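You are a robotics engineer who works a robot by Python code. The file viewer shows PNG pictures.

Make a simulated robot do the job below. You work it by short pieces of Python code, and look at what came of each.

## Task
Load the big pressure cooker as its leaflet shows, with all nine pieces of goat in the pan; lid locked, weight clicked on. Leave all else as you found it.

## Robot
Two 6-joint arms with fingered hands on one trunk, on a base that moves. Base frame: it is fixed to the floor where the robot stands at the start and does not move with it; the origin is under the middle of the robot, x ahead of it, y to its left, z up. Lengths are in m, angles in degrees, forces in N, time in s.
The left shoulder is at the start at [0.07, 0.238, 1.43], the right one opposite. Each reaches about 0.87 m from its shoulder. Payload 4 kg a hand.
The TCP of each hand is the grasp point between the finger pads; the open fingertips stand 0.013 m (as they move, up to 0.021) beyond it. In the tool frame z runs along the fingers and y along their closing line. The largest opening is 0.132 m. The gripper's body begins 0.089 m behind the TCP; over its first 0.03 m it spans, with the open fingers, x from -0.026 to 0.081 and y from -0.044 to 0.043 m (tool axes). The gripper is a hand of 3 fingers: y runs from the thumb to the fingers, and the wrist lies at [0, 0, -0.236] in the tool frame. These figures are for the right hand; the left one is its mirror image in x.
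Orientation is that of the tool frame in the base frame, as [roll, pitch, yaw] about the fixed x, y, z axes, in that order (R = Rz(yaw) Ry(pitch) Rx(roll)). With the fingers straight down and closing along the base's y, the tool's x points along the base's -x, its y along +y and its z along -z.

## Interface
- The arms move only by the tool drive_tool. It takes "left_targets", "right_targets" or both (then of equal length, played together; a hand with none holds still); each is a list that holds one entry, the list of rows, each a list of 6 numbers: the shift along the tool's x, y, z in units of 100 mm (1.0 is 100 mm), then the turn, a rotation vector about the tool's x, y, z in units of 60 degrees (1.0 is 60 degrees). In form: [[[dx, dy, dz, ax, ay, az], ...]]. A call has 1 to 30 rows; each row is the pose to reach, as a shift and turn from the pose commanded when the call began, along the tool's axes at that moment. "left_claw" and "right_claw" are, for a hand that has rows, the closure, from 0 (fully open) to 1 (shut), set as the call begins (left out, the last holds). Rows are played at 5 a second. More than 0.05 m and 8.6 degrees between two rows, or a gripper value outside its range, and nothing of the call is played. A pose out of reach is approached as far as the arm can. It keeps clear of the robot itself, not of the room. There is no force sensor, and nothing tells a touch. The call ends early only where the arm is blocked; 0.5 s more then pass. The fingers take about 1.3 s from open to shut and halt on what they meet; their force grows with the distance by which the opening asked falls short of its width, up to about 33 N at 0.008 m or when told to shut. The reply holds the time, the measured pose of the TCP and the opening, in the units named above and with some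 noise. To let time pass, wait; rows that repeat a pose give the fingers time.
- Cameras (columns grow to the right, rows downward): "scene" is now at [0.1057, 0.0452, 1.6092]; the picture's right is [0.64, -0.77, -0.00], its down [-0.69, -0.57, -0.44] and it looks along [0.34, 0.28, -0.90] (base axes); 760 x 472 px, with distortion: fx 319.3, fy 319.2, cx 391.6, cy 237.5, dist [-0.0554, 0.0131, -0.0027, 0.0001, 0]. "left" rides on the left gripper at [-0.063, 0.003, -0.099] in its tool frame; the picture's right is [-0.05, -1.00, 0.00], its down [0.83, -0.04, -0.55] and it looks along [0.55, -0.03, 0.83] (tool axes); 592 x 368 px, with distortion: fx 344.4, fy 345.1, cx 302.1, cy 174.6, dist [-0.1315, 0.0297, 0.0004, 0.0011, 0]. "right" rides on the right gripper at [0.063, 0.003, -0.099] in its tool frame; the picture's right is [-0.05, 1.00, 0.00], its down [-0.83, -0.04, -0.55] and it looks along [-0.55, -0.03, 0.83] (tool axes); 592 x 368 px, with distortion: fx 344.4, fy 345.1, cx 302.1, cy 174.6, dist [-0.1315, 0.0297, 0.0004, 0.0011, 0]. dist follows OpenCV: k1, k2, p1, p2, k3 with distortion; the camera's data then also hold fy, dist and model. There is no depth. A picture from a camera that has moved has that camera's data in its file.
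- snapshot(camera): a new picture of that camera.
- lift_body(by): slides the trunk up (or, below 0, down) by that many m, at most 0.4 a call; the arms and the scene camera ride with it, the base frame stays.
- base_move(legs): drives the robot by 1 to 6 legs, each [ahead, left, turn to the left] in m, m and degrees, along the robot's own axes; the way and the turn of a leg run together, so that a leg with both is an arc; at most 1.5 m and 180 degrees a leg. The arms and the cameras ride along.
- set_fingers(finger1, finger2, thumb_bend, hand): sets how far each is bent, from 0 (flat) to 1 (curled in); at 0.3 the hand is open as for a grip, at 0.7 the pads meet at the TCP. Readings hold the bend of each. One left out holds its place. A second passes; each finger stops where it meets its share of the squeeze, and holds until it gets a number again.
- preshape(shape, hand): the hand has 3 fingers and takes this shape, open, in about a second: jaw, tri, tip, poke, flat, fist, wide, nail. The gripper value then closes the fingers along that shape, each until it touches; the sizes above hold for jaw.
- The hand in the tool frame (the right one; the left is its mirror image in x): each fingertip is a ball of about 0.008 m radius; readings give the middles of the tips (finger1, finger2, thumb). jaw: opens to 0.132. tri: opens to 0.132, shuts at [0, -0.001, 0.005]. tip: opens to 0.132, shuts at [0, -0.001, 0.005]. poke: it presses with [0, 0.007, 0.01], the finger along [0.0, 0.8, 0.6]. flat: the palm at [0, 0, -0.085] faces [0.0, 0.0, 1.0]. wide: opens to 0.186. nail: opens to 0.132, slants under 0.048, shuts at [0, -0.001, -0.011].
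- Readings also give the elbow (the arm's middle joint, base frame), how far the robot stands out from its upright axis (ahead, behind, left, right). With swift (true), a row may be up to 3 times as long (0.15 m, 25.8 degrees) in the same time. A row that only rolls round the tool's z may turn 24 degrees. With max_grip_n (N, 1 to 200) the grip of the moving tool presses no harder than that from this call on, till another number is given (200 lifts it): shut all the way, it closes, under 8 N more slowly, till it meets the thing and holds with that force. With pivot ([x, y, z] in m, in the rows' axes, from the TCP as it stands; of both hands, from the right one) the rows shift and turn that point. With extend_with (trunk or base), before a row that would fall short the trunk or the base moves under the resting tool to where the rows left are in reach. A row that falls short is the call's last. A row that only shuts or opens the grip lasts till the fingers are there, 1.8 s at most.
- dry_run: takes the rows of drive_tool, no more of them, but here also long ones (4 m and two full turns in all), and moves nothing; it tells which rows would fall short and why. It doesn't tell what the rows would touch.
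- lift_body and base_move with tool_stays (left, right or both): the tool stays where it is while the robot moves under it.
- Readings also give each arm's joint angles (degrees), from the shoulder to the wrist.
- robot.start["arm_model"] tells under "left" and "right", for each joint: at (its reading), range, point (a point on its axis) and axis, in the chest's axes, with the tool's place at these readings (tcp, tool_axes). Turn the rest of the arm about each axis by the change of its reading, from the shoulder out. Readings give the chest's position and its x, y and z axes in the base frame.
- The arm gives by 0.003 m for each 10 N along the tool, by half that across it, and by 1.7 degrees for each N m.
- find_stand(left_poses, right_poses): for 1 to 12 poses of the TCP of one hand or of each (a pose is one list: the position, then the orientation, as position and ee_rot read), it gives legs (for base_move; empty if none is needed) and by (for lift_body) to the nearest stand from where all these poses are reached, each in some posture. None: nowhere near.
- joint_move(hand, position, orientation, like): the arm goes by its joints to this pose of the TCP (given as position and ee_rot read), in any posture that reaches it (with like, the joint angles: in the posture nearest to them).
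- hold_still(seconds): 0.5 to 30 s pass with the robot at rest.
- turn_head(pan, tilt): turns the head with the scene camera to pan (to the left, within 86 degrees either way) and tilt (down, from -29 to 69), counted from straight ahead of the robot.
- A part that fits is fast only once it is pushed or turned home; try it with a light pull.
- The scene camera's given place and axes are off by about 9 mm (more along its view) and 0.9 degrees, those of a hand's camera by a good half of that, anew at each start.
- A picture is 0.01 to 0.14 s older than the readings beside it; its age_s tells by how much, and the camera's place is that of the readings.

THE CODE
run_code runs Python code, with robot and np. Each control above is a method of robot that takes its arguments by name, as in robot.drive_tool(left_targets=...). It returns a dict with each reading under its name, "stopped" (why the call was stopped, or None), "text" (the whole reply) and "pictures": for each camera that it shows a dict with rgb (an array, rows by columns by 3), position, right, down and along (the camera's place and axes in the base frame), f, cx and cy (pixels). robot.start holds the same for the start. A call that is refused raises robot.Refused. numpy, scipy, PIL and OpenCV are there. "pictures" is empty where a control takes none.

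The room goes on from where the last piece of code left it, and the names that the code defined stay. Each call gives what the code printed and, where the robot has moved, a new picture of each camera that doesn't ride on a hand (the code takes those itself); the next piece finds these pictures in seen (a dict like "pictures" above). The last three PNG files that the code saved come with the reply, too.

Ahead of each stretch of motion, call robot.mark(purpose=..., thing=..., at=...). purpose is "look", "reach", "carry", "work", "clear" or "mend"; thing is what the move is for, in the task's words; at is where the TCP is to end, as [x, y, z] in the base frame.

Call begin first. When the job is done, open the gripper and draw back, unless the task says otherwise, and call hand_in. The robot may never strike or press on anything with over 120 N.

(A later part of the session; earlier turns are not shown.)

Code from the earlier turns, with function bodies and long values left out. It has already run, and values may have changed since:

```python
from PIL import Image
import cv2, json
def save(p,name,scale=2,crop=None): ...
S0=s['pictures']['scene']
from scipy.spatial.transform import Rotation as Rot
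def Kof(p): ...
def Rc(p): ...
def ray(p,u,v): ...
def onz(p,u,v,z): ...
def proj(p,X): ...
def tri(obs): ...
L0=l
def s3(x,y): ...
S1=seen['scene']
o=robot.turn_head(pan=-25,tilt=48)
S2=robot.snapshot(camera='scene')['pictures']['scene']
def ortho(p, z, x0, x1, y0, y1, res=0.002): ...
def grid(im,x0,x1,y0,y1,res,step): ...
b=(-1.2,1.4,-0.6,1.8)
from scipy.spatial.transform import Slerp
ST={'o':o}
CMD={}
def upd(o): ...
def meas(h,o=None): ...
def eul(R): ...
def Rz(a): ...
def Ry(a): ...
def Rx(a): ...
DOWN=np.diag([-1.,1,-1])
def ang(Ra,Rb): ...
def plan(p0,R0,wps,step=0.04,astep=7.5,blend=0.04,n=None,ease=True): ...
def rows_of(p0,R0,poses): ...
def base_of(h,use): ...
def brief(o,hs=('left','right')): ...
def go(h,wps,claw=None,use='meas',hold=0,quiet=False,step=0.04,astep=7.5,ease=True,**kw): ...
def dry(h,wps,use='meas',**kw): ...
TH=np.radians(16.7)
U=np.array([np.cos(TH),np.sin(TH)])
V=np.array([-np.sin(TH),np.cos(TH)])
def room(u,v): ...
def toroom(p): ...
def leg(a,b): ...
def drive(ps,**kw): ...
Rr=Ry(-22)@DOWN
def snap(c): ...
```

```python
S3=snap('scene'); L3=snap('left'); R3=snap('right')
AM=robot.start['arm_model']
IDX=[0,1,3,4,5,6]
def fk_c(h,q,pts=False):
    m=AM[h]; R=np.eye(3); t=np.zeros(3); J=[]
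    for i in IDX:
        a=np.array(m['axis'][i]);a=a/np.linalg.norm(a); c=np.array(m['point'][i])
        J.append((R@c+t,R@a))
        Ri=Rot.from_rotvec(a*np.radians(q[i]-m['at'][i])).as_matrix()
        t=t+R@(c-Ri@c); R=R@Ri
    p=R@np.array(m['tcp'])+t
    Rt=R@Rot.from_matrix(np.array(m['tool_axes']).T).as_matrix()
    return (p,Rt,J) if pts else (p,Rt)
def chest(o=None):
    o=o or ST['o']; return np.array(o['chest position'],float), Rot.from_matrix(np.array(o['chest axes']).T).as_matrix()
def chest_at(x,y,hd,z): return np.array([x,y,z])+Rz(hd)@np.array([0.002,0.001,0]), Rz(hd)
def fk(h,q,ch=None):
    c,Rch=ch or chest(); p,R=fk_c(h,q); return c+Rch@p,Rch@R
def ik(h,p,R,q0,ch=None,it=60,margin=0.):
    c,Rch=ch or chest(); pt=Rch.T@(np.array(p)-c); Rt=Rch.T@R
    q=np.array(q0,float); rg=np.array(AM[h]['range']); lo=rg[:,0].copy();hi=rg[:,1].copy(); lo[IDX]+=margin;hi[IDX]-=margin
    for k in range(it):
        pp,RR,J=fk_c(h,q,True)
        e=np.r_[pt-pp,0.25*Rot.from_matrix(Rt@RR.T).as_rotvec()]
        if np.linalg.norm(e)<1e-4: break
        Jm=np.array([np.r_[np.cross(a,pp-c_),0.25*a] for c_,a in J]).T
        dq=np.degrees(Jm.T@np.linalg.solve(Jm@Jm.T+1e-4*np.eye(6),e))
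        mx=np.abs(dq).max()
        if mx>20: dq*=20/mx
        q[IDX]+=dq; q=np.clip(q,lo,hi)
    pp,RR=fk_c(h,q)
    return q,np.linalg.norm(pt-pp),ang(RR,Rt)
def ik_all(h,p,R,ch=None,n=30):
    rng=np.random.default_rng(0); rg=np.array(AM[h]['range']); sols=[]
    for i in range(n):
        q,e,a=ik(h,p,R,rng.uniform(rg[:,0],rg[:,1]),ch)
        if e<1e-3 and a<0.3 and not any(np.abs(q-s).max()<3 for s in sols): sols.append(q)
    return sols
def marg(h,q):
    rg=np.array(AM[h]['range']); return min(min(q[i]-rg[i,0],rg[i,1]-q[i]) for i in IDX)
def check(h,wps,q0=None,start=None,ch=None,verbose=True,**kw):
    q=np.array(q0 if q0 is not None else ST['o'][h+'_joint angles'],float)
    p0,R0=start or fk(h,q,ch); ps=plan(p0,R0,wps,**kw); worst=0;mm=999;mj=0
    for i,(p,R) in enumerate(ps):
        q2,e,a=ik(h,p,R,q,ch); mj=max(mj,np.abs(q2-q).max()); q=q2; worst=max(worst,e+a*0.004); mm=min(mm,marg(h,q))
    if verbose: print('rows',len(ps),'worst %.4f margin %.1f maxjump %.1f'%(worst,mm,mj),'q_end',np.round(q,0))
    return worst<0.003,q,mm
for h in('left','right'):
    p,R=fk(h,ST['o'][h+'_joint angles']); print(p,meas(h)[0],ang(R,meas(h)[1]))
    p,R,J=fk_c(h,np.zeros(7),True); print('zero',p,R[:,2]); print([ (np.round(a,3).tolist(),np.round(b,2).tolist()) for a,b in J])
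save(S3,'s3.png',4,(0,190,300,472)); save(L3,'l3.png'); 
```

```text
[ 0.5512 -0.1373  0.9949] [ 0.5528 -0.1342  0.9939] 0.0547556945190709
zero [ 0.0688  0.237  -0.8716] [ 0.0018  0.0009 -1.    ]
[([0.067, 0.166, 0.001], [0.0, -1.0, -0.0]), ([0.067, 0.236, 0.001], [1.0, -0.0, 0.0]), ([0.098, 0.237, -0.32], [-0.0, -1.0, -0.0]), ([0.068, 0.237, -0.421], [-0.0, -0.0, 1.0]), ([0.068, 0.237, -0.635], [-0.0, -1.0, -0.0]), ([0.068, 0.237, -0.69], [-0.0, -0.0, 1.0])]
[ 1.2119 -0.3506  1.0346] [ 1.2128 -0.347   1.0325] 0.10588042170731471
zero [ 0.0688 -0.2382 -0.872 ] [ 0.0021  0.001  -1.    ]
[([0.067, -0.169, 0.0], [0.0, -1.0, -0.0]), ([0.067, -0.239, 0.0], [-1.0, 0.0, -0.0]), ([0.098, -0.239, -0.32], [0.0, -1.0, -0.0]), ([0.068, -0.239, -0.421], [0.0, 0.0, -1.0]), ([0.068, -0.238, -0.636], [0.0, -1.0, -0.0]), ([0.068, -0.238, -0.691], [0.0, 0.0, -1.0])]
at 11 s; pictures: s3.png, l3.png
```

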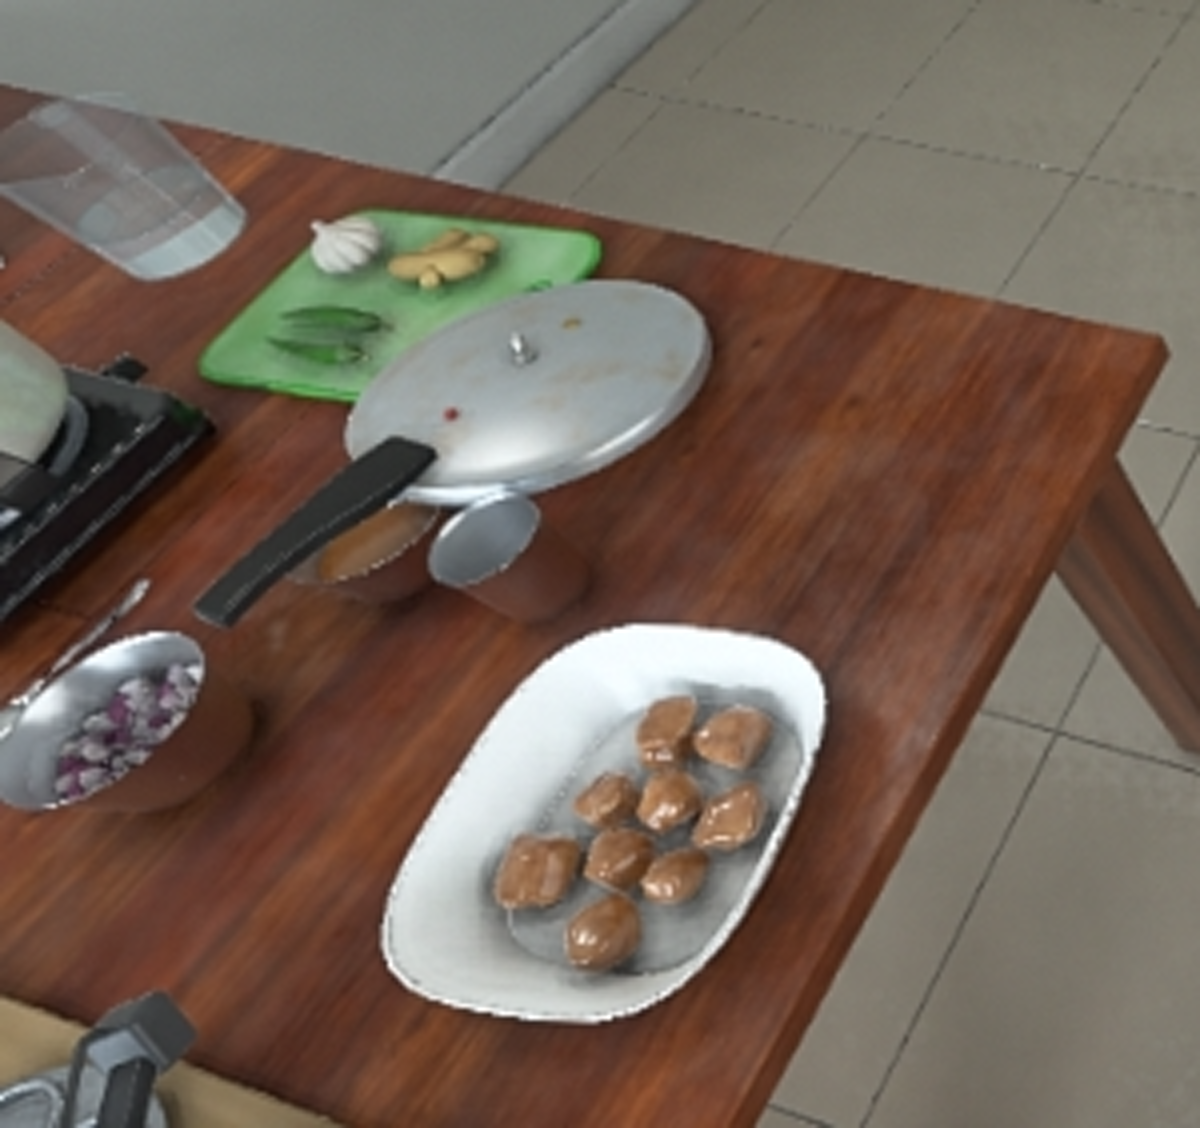

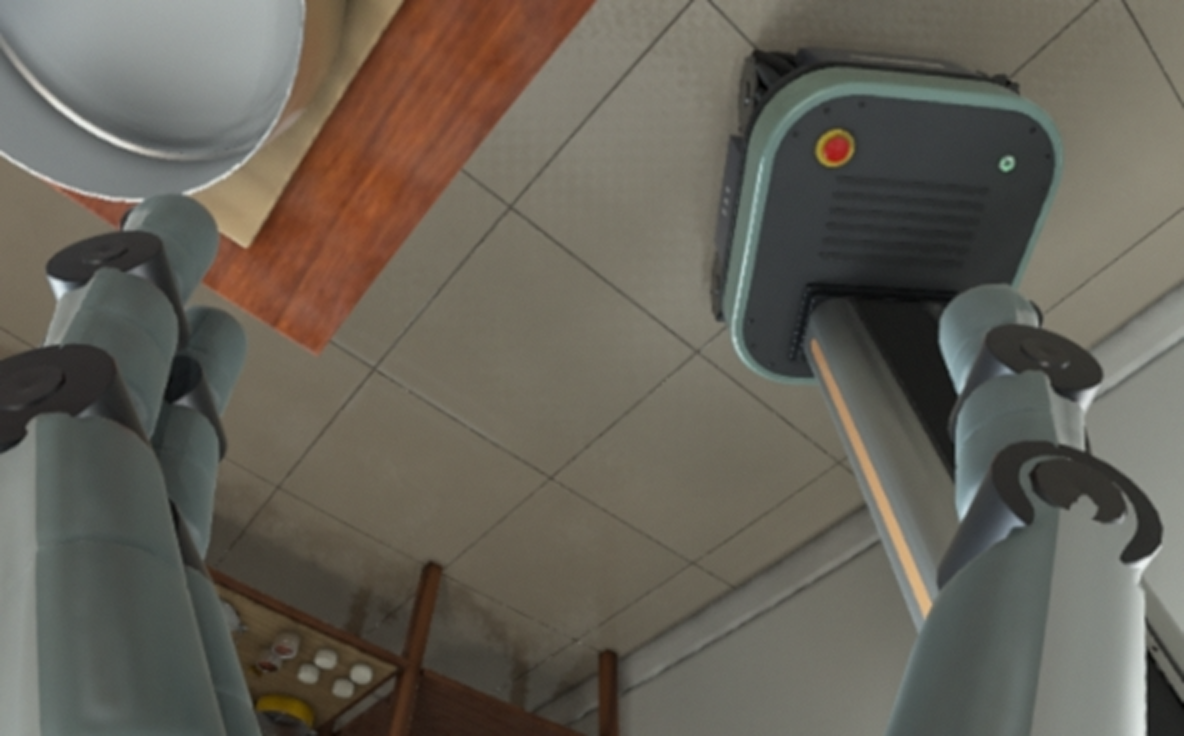

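```python
def rel(p,o=None):
    x,y,hd=(o or ST['o'])['robot x, y, heading']; return np.array([x,y,0])+Rz(hd)@np.array(p,float)
def relR(R,o=None): return Rz((o or ST['o'])['robot x, y, heading'][2])@R
w=[(rel((0.58,-0.24,1.085)),relR(Ry(-22)@DOWN))]
ok,q,mm=check('right',w); t=dry('right',w); print(t)
if ok and 'fall short' not in t:
    robot.mark(purpose='look',thing='leaflet',at=[0.78,1.27,1.085])
    go('right',w)
    drive([(1.55,-0.15,110),(1.62,0.55,165)])
```

```text
rows 5 worst 0.0000 margin 0.6 maxjump 4.1 q_end [  22.    0.    0.  104.    0. -104.  -90.]
every row is in reach
right fingertips at the last pose, as now bent (base frame): [[1.168, -0.285, 1.076], [1.181, -0.267, 1.085], [1.296, -0.362, 1.081]]
t 12.8 stopped None base [0.7051, -0.6569, 55.1] chestz 1.4294
  right [1.2351, -0.3197, 1.0847] [-179.9, 22.0, -124.9] gap 0.1322 q [21.3, 0.4, 0.0, 105.3, 0.4, -104.6, -89.8]
legs [[0.636, -0.802, 54.9], [0.438, -0.586, 55.0]]
t 22.3 stopped None base [1.6561, 0.5274, 163.7] chestz 1.4285
  left [1.2113, 0.2134, 0.993] [-179.9, -0.1, -16.1] gap 0.1321 q [-24.4, 69.1, 0.0, 117.7, 60.6, -77.6, 116.4]
  right [1.1648, 0.9197, 1.0856] [-179.8, 21.9, -16.1] gap 0.1322 q [21.3, 0.4, 0.0, 105.4, 0.4, -104.7, -89.8]
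at 22 s; pictures: scene
```

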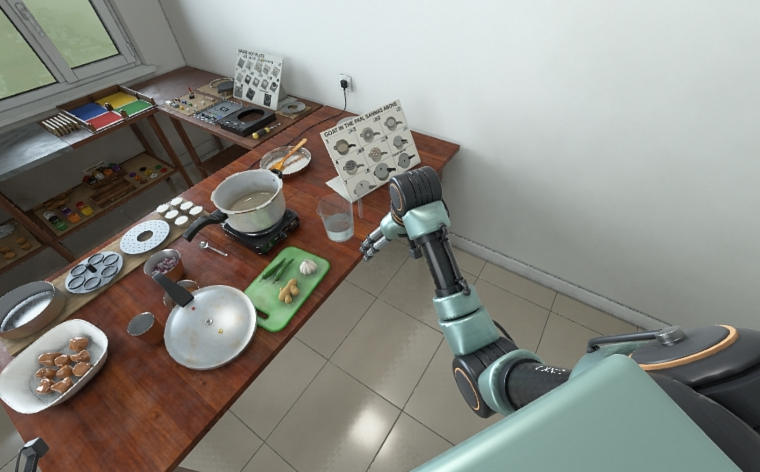

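```python
S4=snap('scene'); R4=snap('right'); L4=snap('left')
save(S4,'s4.png',5,(190,80,470,280)); save(S4,'s4b.png',5,(0,180,330,420)); save(R4,'r4.png')
```

```text
at 22 s; pictures: s4.png, s4b.png, r4.png
```

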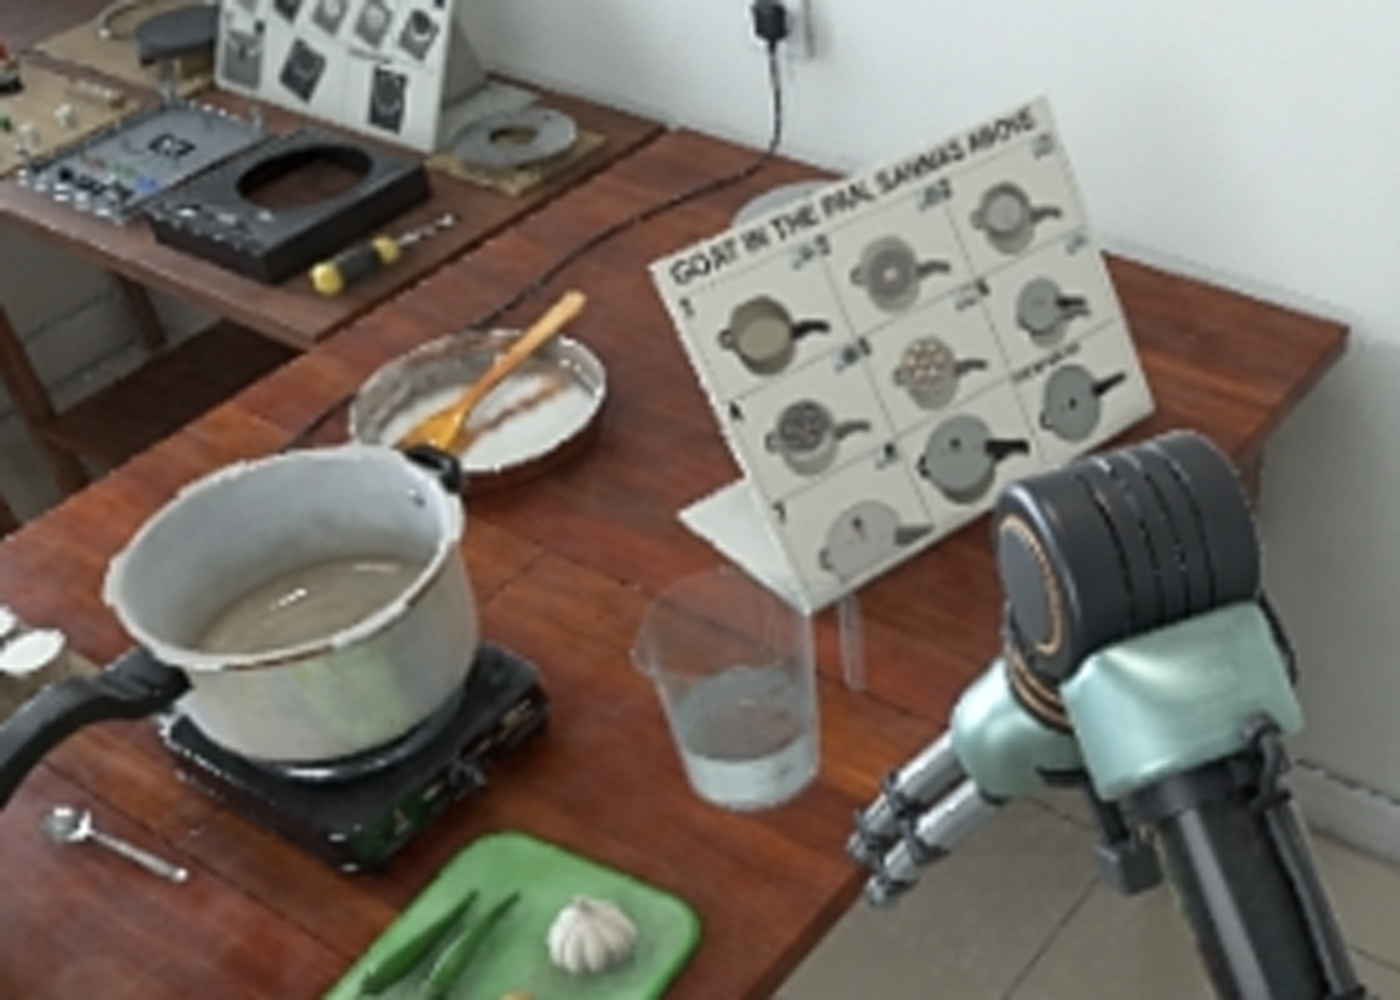

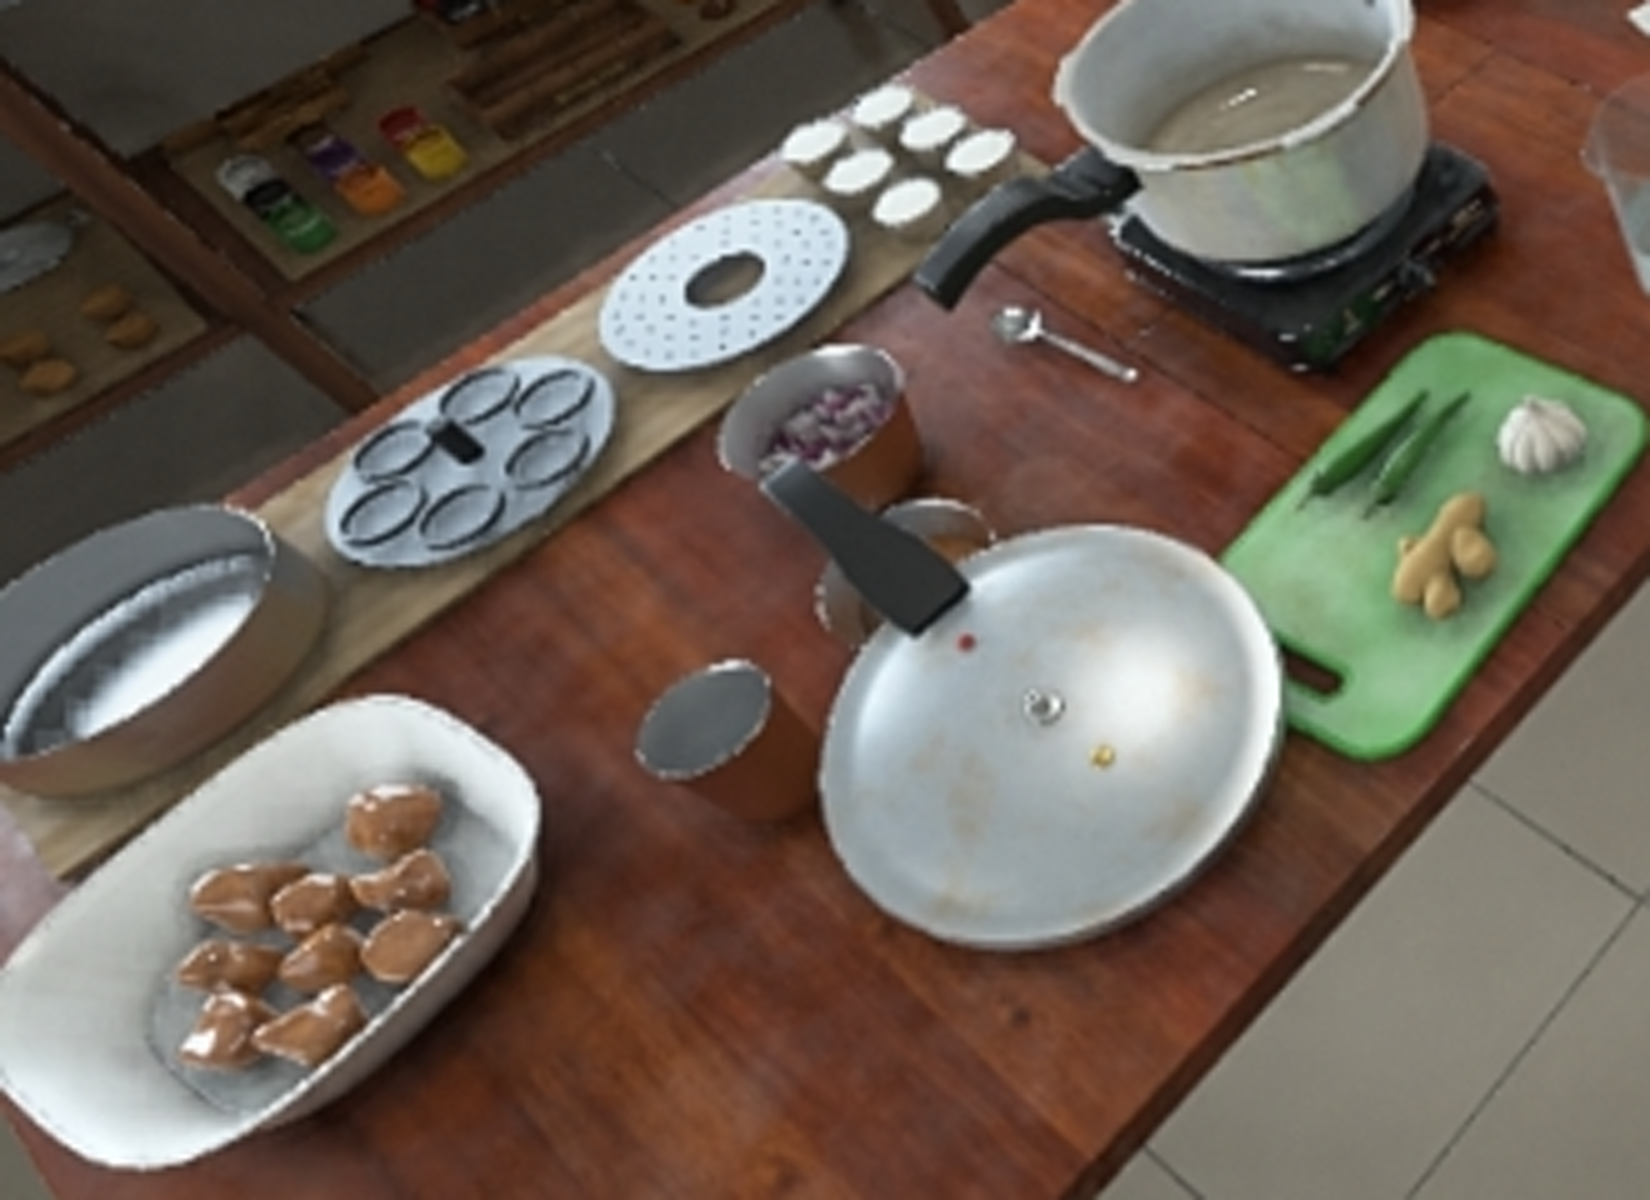

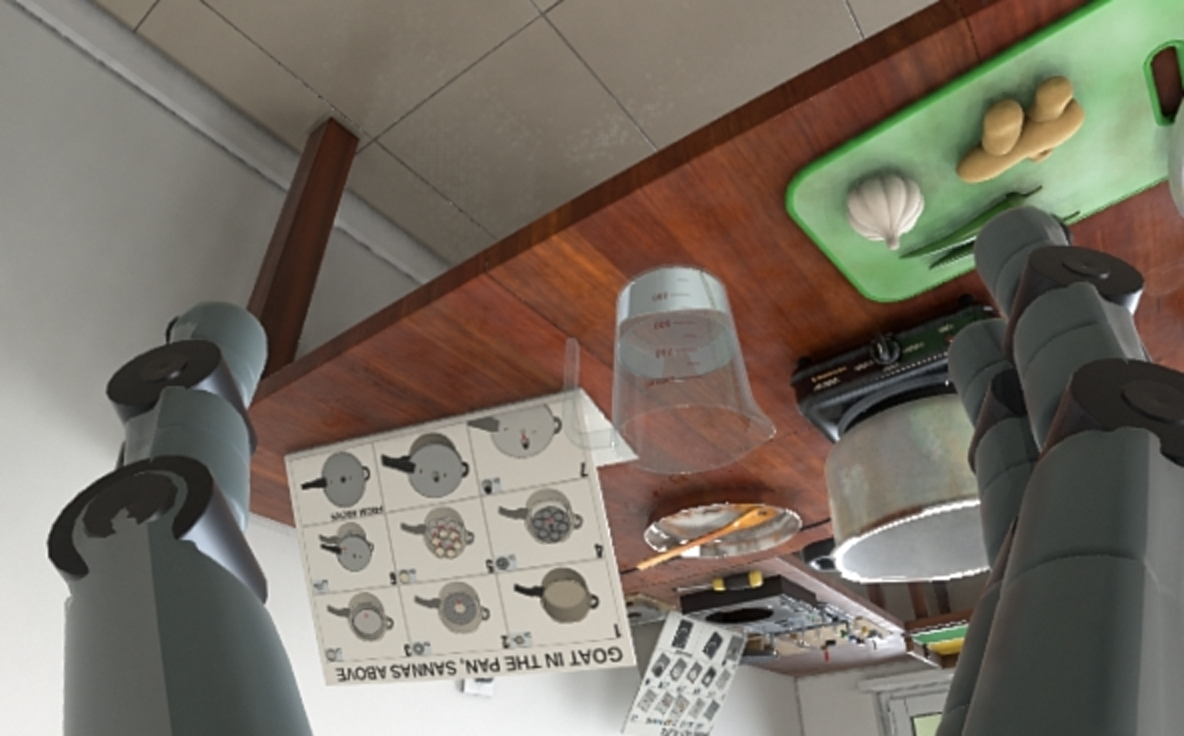

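```python
def c4(x,y): return 190+(x+.5)/5-.5,80+(y+.5)/5-.5
def c4b(x,y): return 0+(x+.5)/5-.5,180+(y+.5)/5-.5
def h2(x,y): return (x+.5)/2-.5,(y+.5)/2-.5
LC=[]
for a,b in [((650,262),(636,666)),((1046,97),(328,685)),((1156,412),(287,455)),((810,612),(578,389))]:
    X,e=tri([(S4,*c4(*a)),(R4,*h2(*b))]); print(X,e); LC.append(X)
LC=np.array(LC); cen=LC.mean(0); n=np.cross(LC[1]-LC[0],LC[0]-LC[3]); n/=np.linalg.norm(n); print(cen,n,np.linalg.norm(LC[1]-LC[0]),np.linalg.norm(LC[3]-LC[0]))
print('jug spout',tri([(S4,*c4(635,655)),(R4,*h2(775,435))]))
print('vent',tri([(S4,*c4b(1042,706)),(S0,*s3(1034,346)),(S3,517/4,190+335/4)]))
print('red',tri([(S4,*c4b(967,643)),(S0,*s3(1010,395)),(S3,451/4,190+414/4)]))
print('table corner',tri([(S0,*s3(1435,412)),(S2,528/2,441/2),(S3,1165/4,190+338/4)]))
print('lid handle end',tri([(S4,*c4b(782,470)),(S0,*s3(950,497)),(S3,212/4,190+612/4)]))
print('cooker handle end',tri([(S4,*c4b(932,293)),(S0,*s3(843,395))]))
print('knob',tri([(S4,*c4b(440,428)),(S0,*s3(930,831))]))
print('trivet hole',tri([(S4,*c4b(725,279)),(S0,*s3(742,768))]))
```

```text
[0.5973 1.0814 1.045 ] [0.0003, 0.0003]
[0.5878 1.4542 1.0465] [0.0082, 0.0082]
[0.7432 1.4399 0.8308] [0.0127, 0.0127]
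[0.7722 1.0715 0.8407] [0.0019, 0.0019]
[0.6751 1.2617 0.9407] [0.76   0.0168 0.6497] 0.3729475267279163 0.2691193669304878
jug spout (array([0.8264, 0.9067, 0.9409]), [0.004, 0.004])
vent (array([0.8866, 0.4674, 0.8063]), [0.0142, 0.01, 0.0071])
red (array([0.8136, 0.4471, 0.8003]), [0.0148, 0.0093, 0.0073])
table corner (array([1.1896, 0.0528, 0.724 ]), [0.0131, 0.0148, 0.0018])
lid handle end (array([0.6371, 0.401 , 0.8267]), [0.016, 0.011, 0.0064])
cooker handle end (array([0.6274, 0.533 , 0.8961]), [0.0105, 0.0105])
knob (array([0.3605, 0.2067, 0.7655]), [0.0128, 0.0128])
trivet hole (array([0.3032, 0.3966, 0.735 ]), [0.0125, 0.0125])
at 22 s; pictures: none, as the robot has not moved
```

```python
robot.mark(purpose='look',thing='leaflet',at=[0.82,1.265,1.085])
drive([(1.395,1.036,181)])
R5=snap('right'); S5=snap('scene'); L5=snap('left')
im=cv2.resize(np.ascontiguousarray(R5['rgb'][::-1,::-1]),None,fx=3,fy=3,interpolation=cv2.INTER_CUBIC); Image.fromarray(im).save('r5.png')
save(S5,'s5.png',4,(0,120,420,400)); save(L5,'l5.png')
```

```text
legs [[0.328, -0.471, 17.3]]
t 26.2 stopped None base [1.4004, 1.0327, -179.2] chestz 1.4286
  left [1.0678, 0.6031, 0.9932] [-179.8, -0.1, 1.3] gap 0.1321 q [-24.4, 69.1, 0.0, 117.7, 60.6, -77.7, 116.4]
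  right [0.8154, 1.2626, 1.0858] [-179.8, 21.9, 1.1] gap 0.1322 q [21.3, 0.4, 0.0, 105.4, 0.4, -104.7, -89.8]
at 26 s; pictures: scene, r5.png, s5.png, l5.png
```

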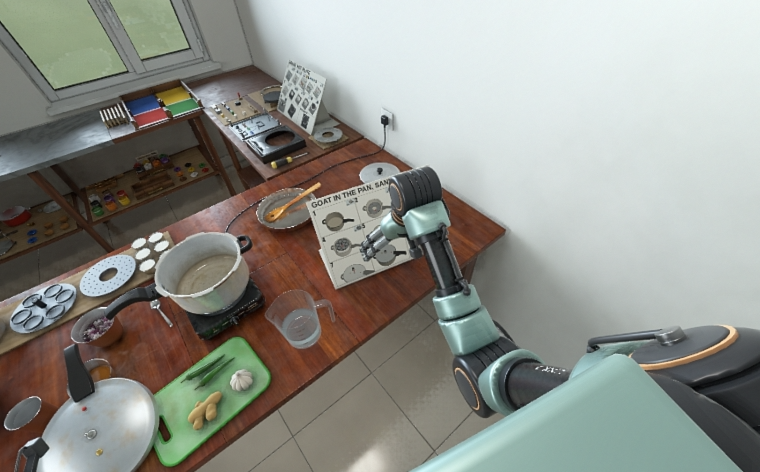

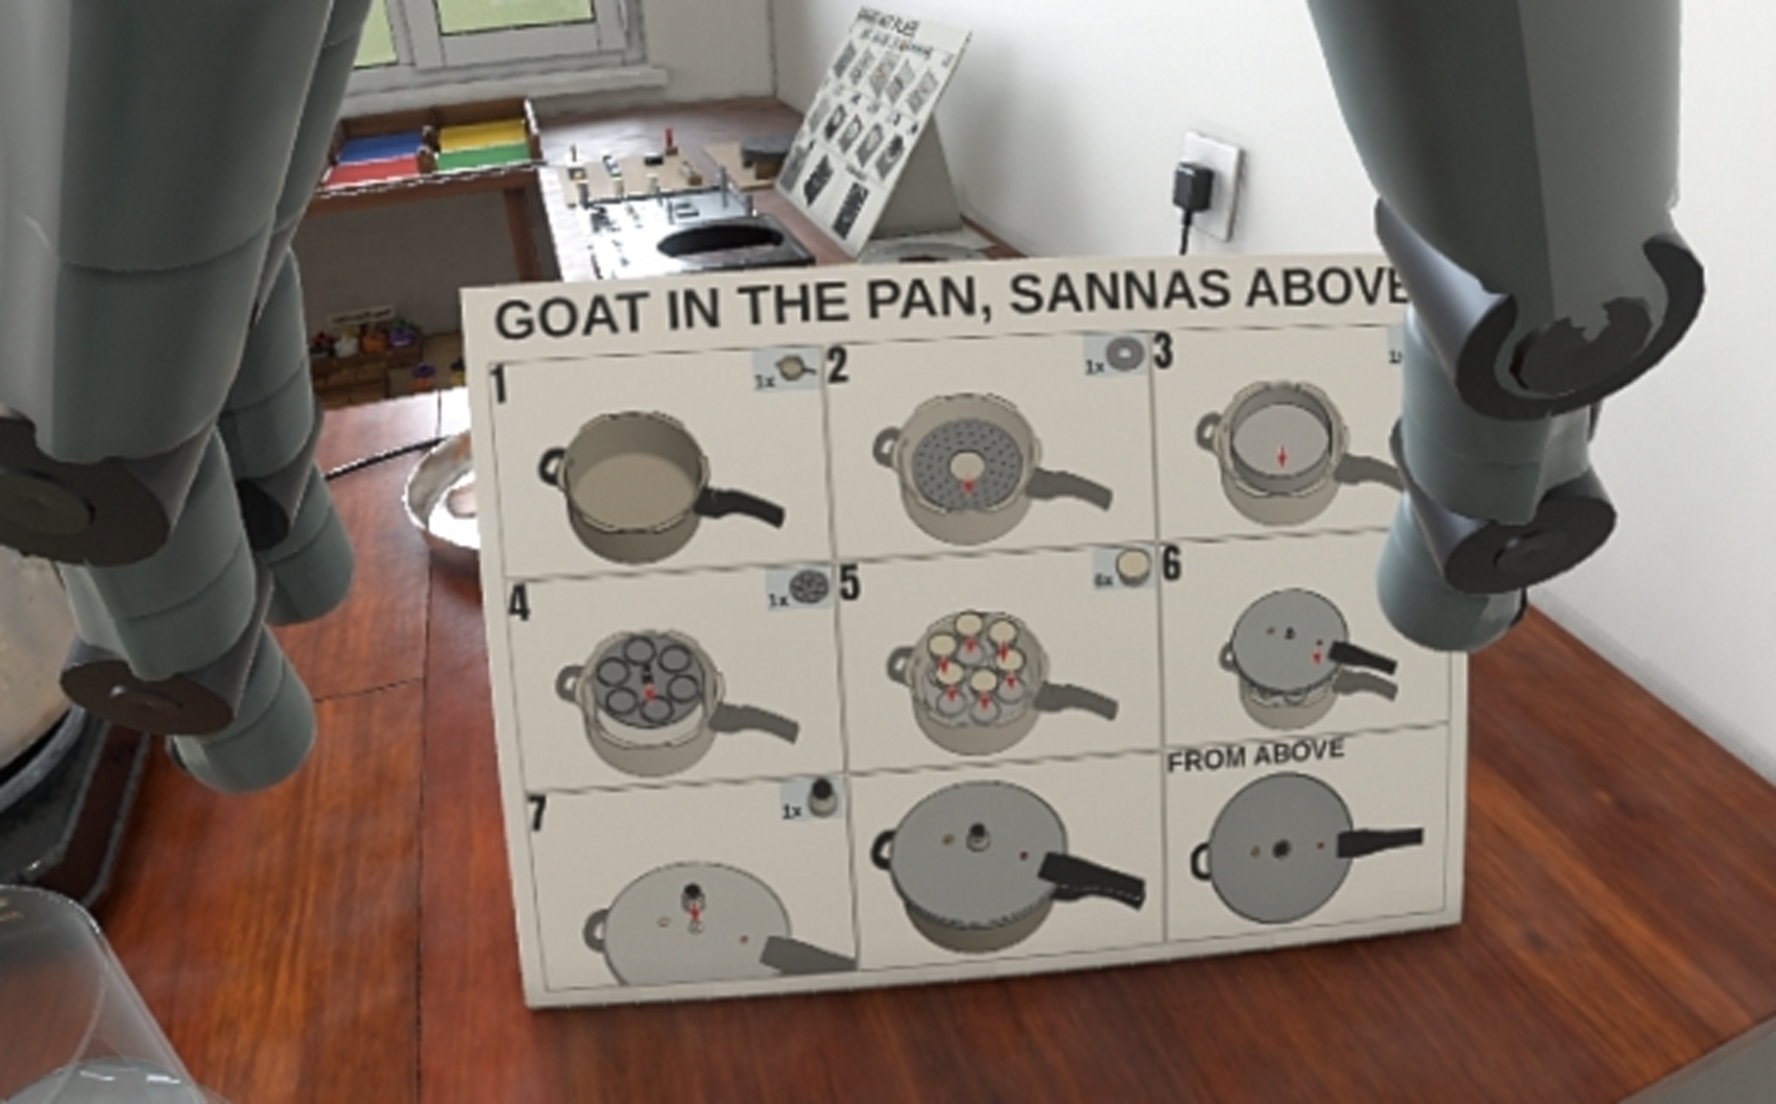

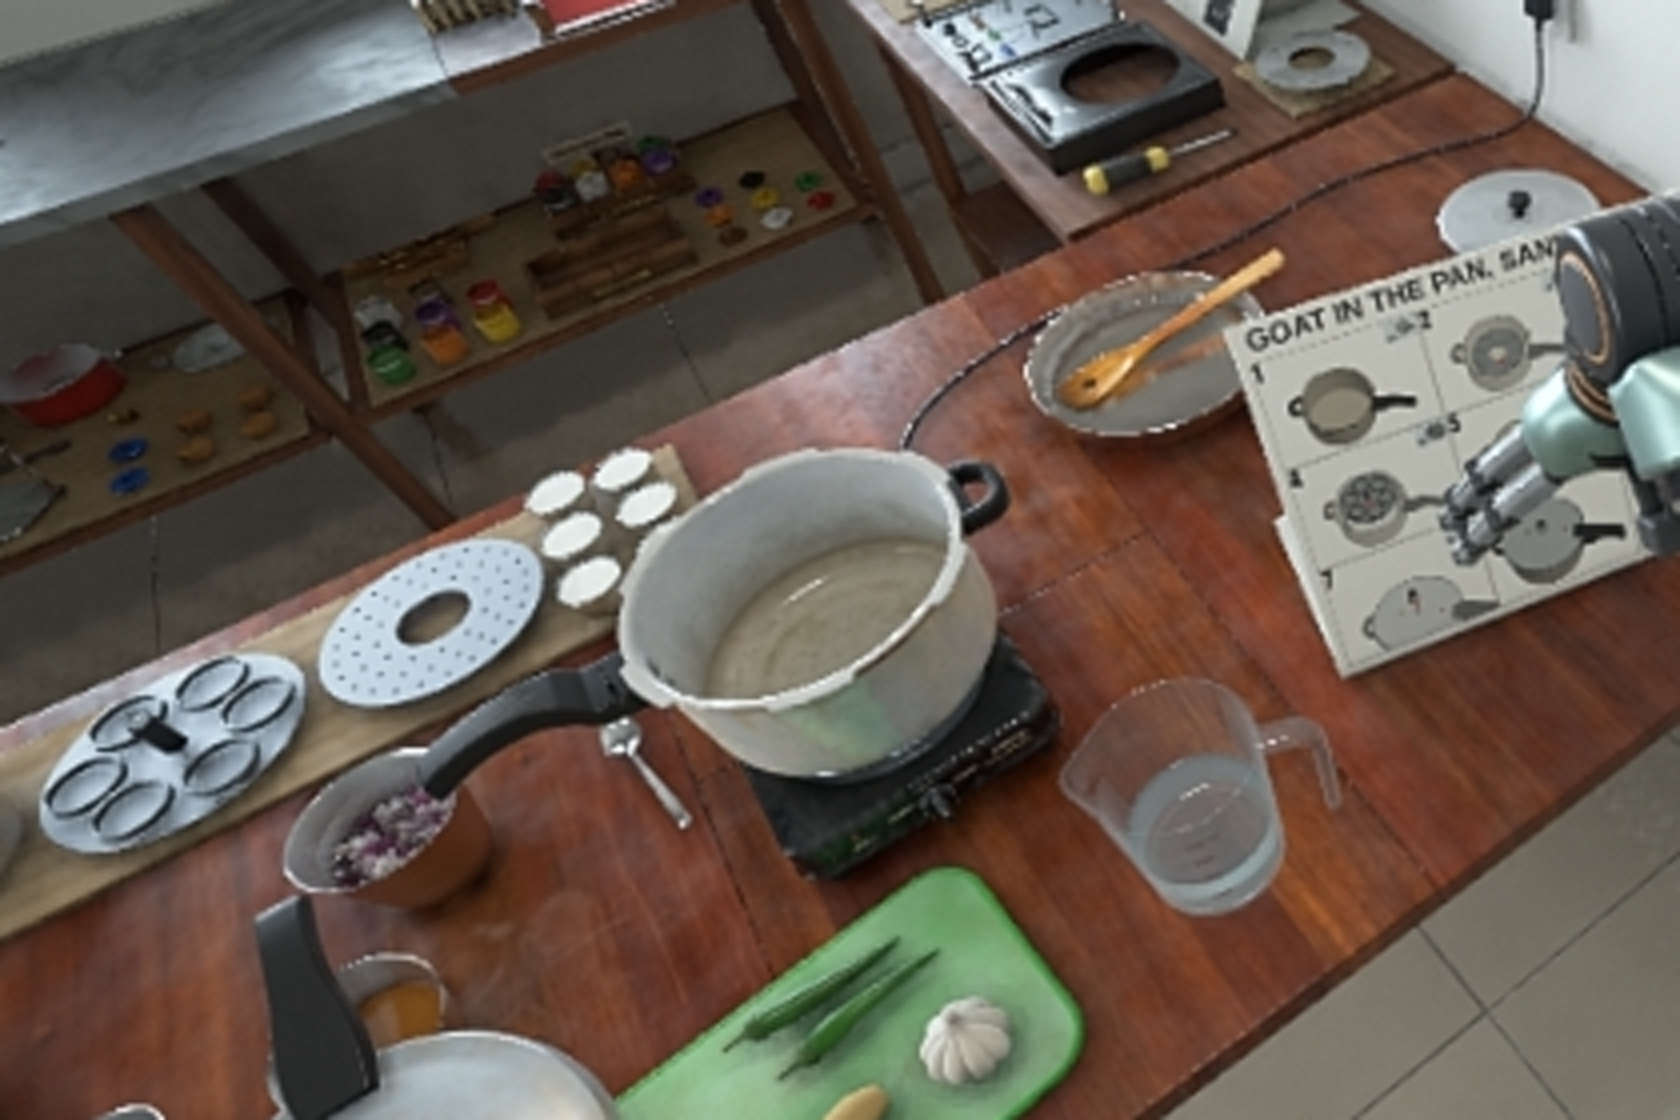

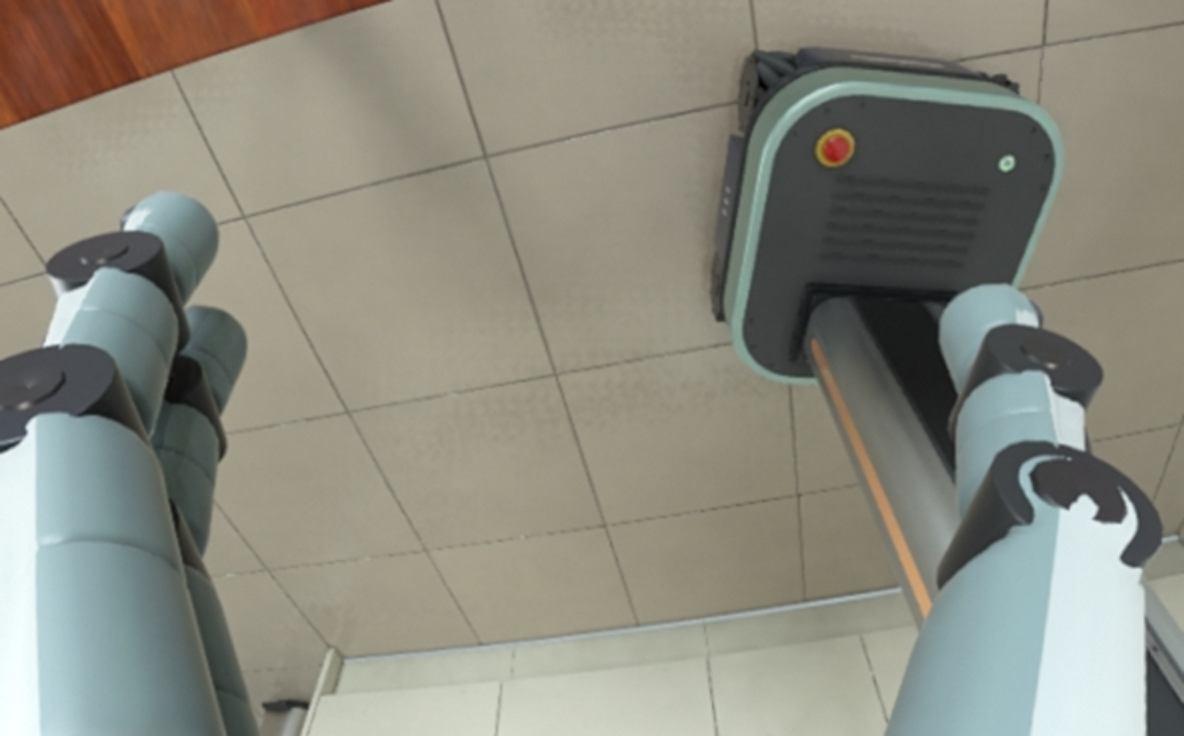

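```python
def snapavg(c,n=6):
    ps=[snap(c) for i in range(n)]; p=dict(ps[0]); p['rgb']=np.mean([q['rgb'].astype(float) for q in ps],0).round().astype(np.uint8)
    for k in('position','right','down','along'): p[k]=np.mean([q[k] for q in ps],0)
    return p
R5=snapavg('right'); S5=snapavg('scene')
f=R5['rgb'][::-1,::-1]
def z(im,box,s): return cv2.resize(np.ascontiguousarray(im[box[1]:box[3],box[0]:box[2]]),None,fx=s,fy=s,interpolation=cv2.INTER_LANCZOS4)
Image.fromarray(z(f,(270,175,495,335),7)).save('a.png')
Image.fromarray(z(f,(160,105,400,340),6)).save('b.png')
Image.fromarray(np.hstack([z(S5['rgb'],(350,150,410,210),10),z(S0['rgb'],(105,80,165,140),10),z(S1['rgb'],(240,150,300,210),10)])).save('c.png')
```

```text
at 26 s; pictures: a.png, b.png, c.png
```

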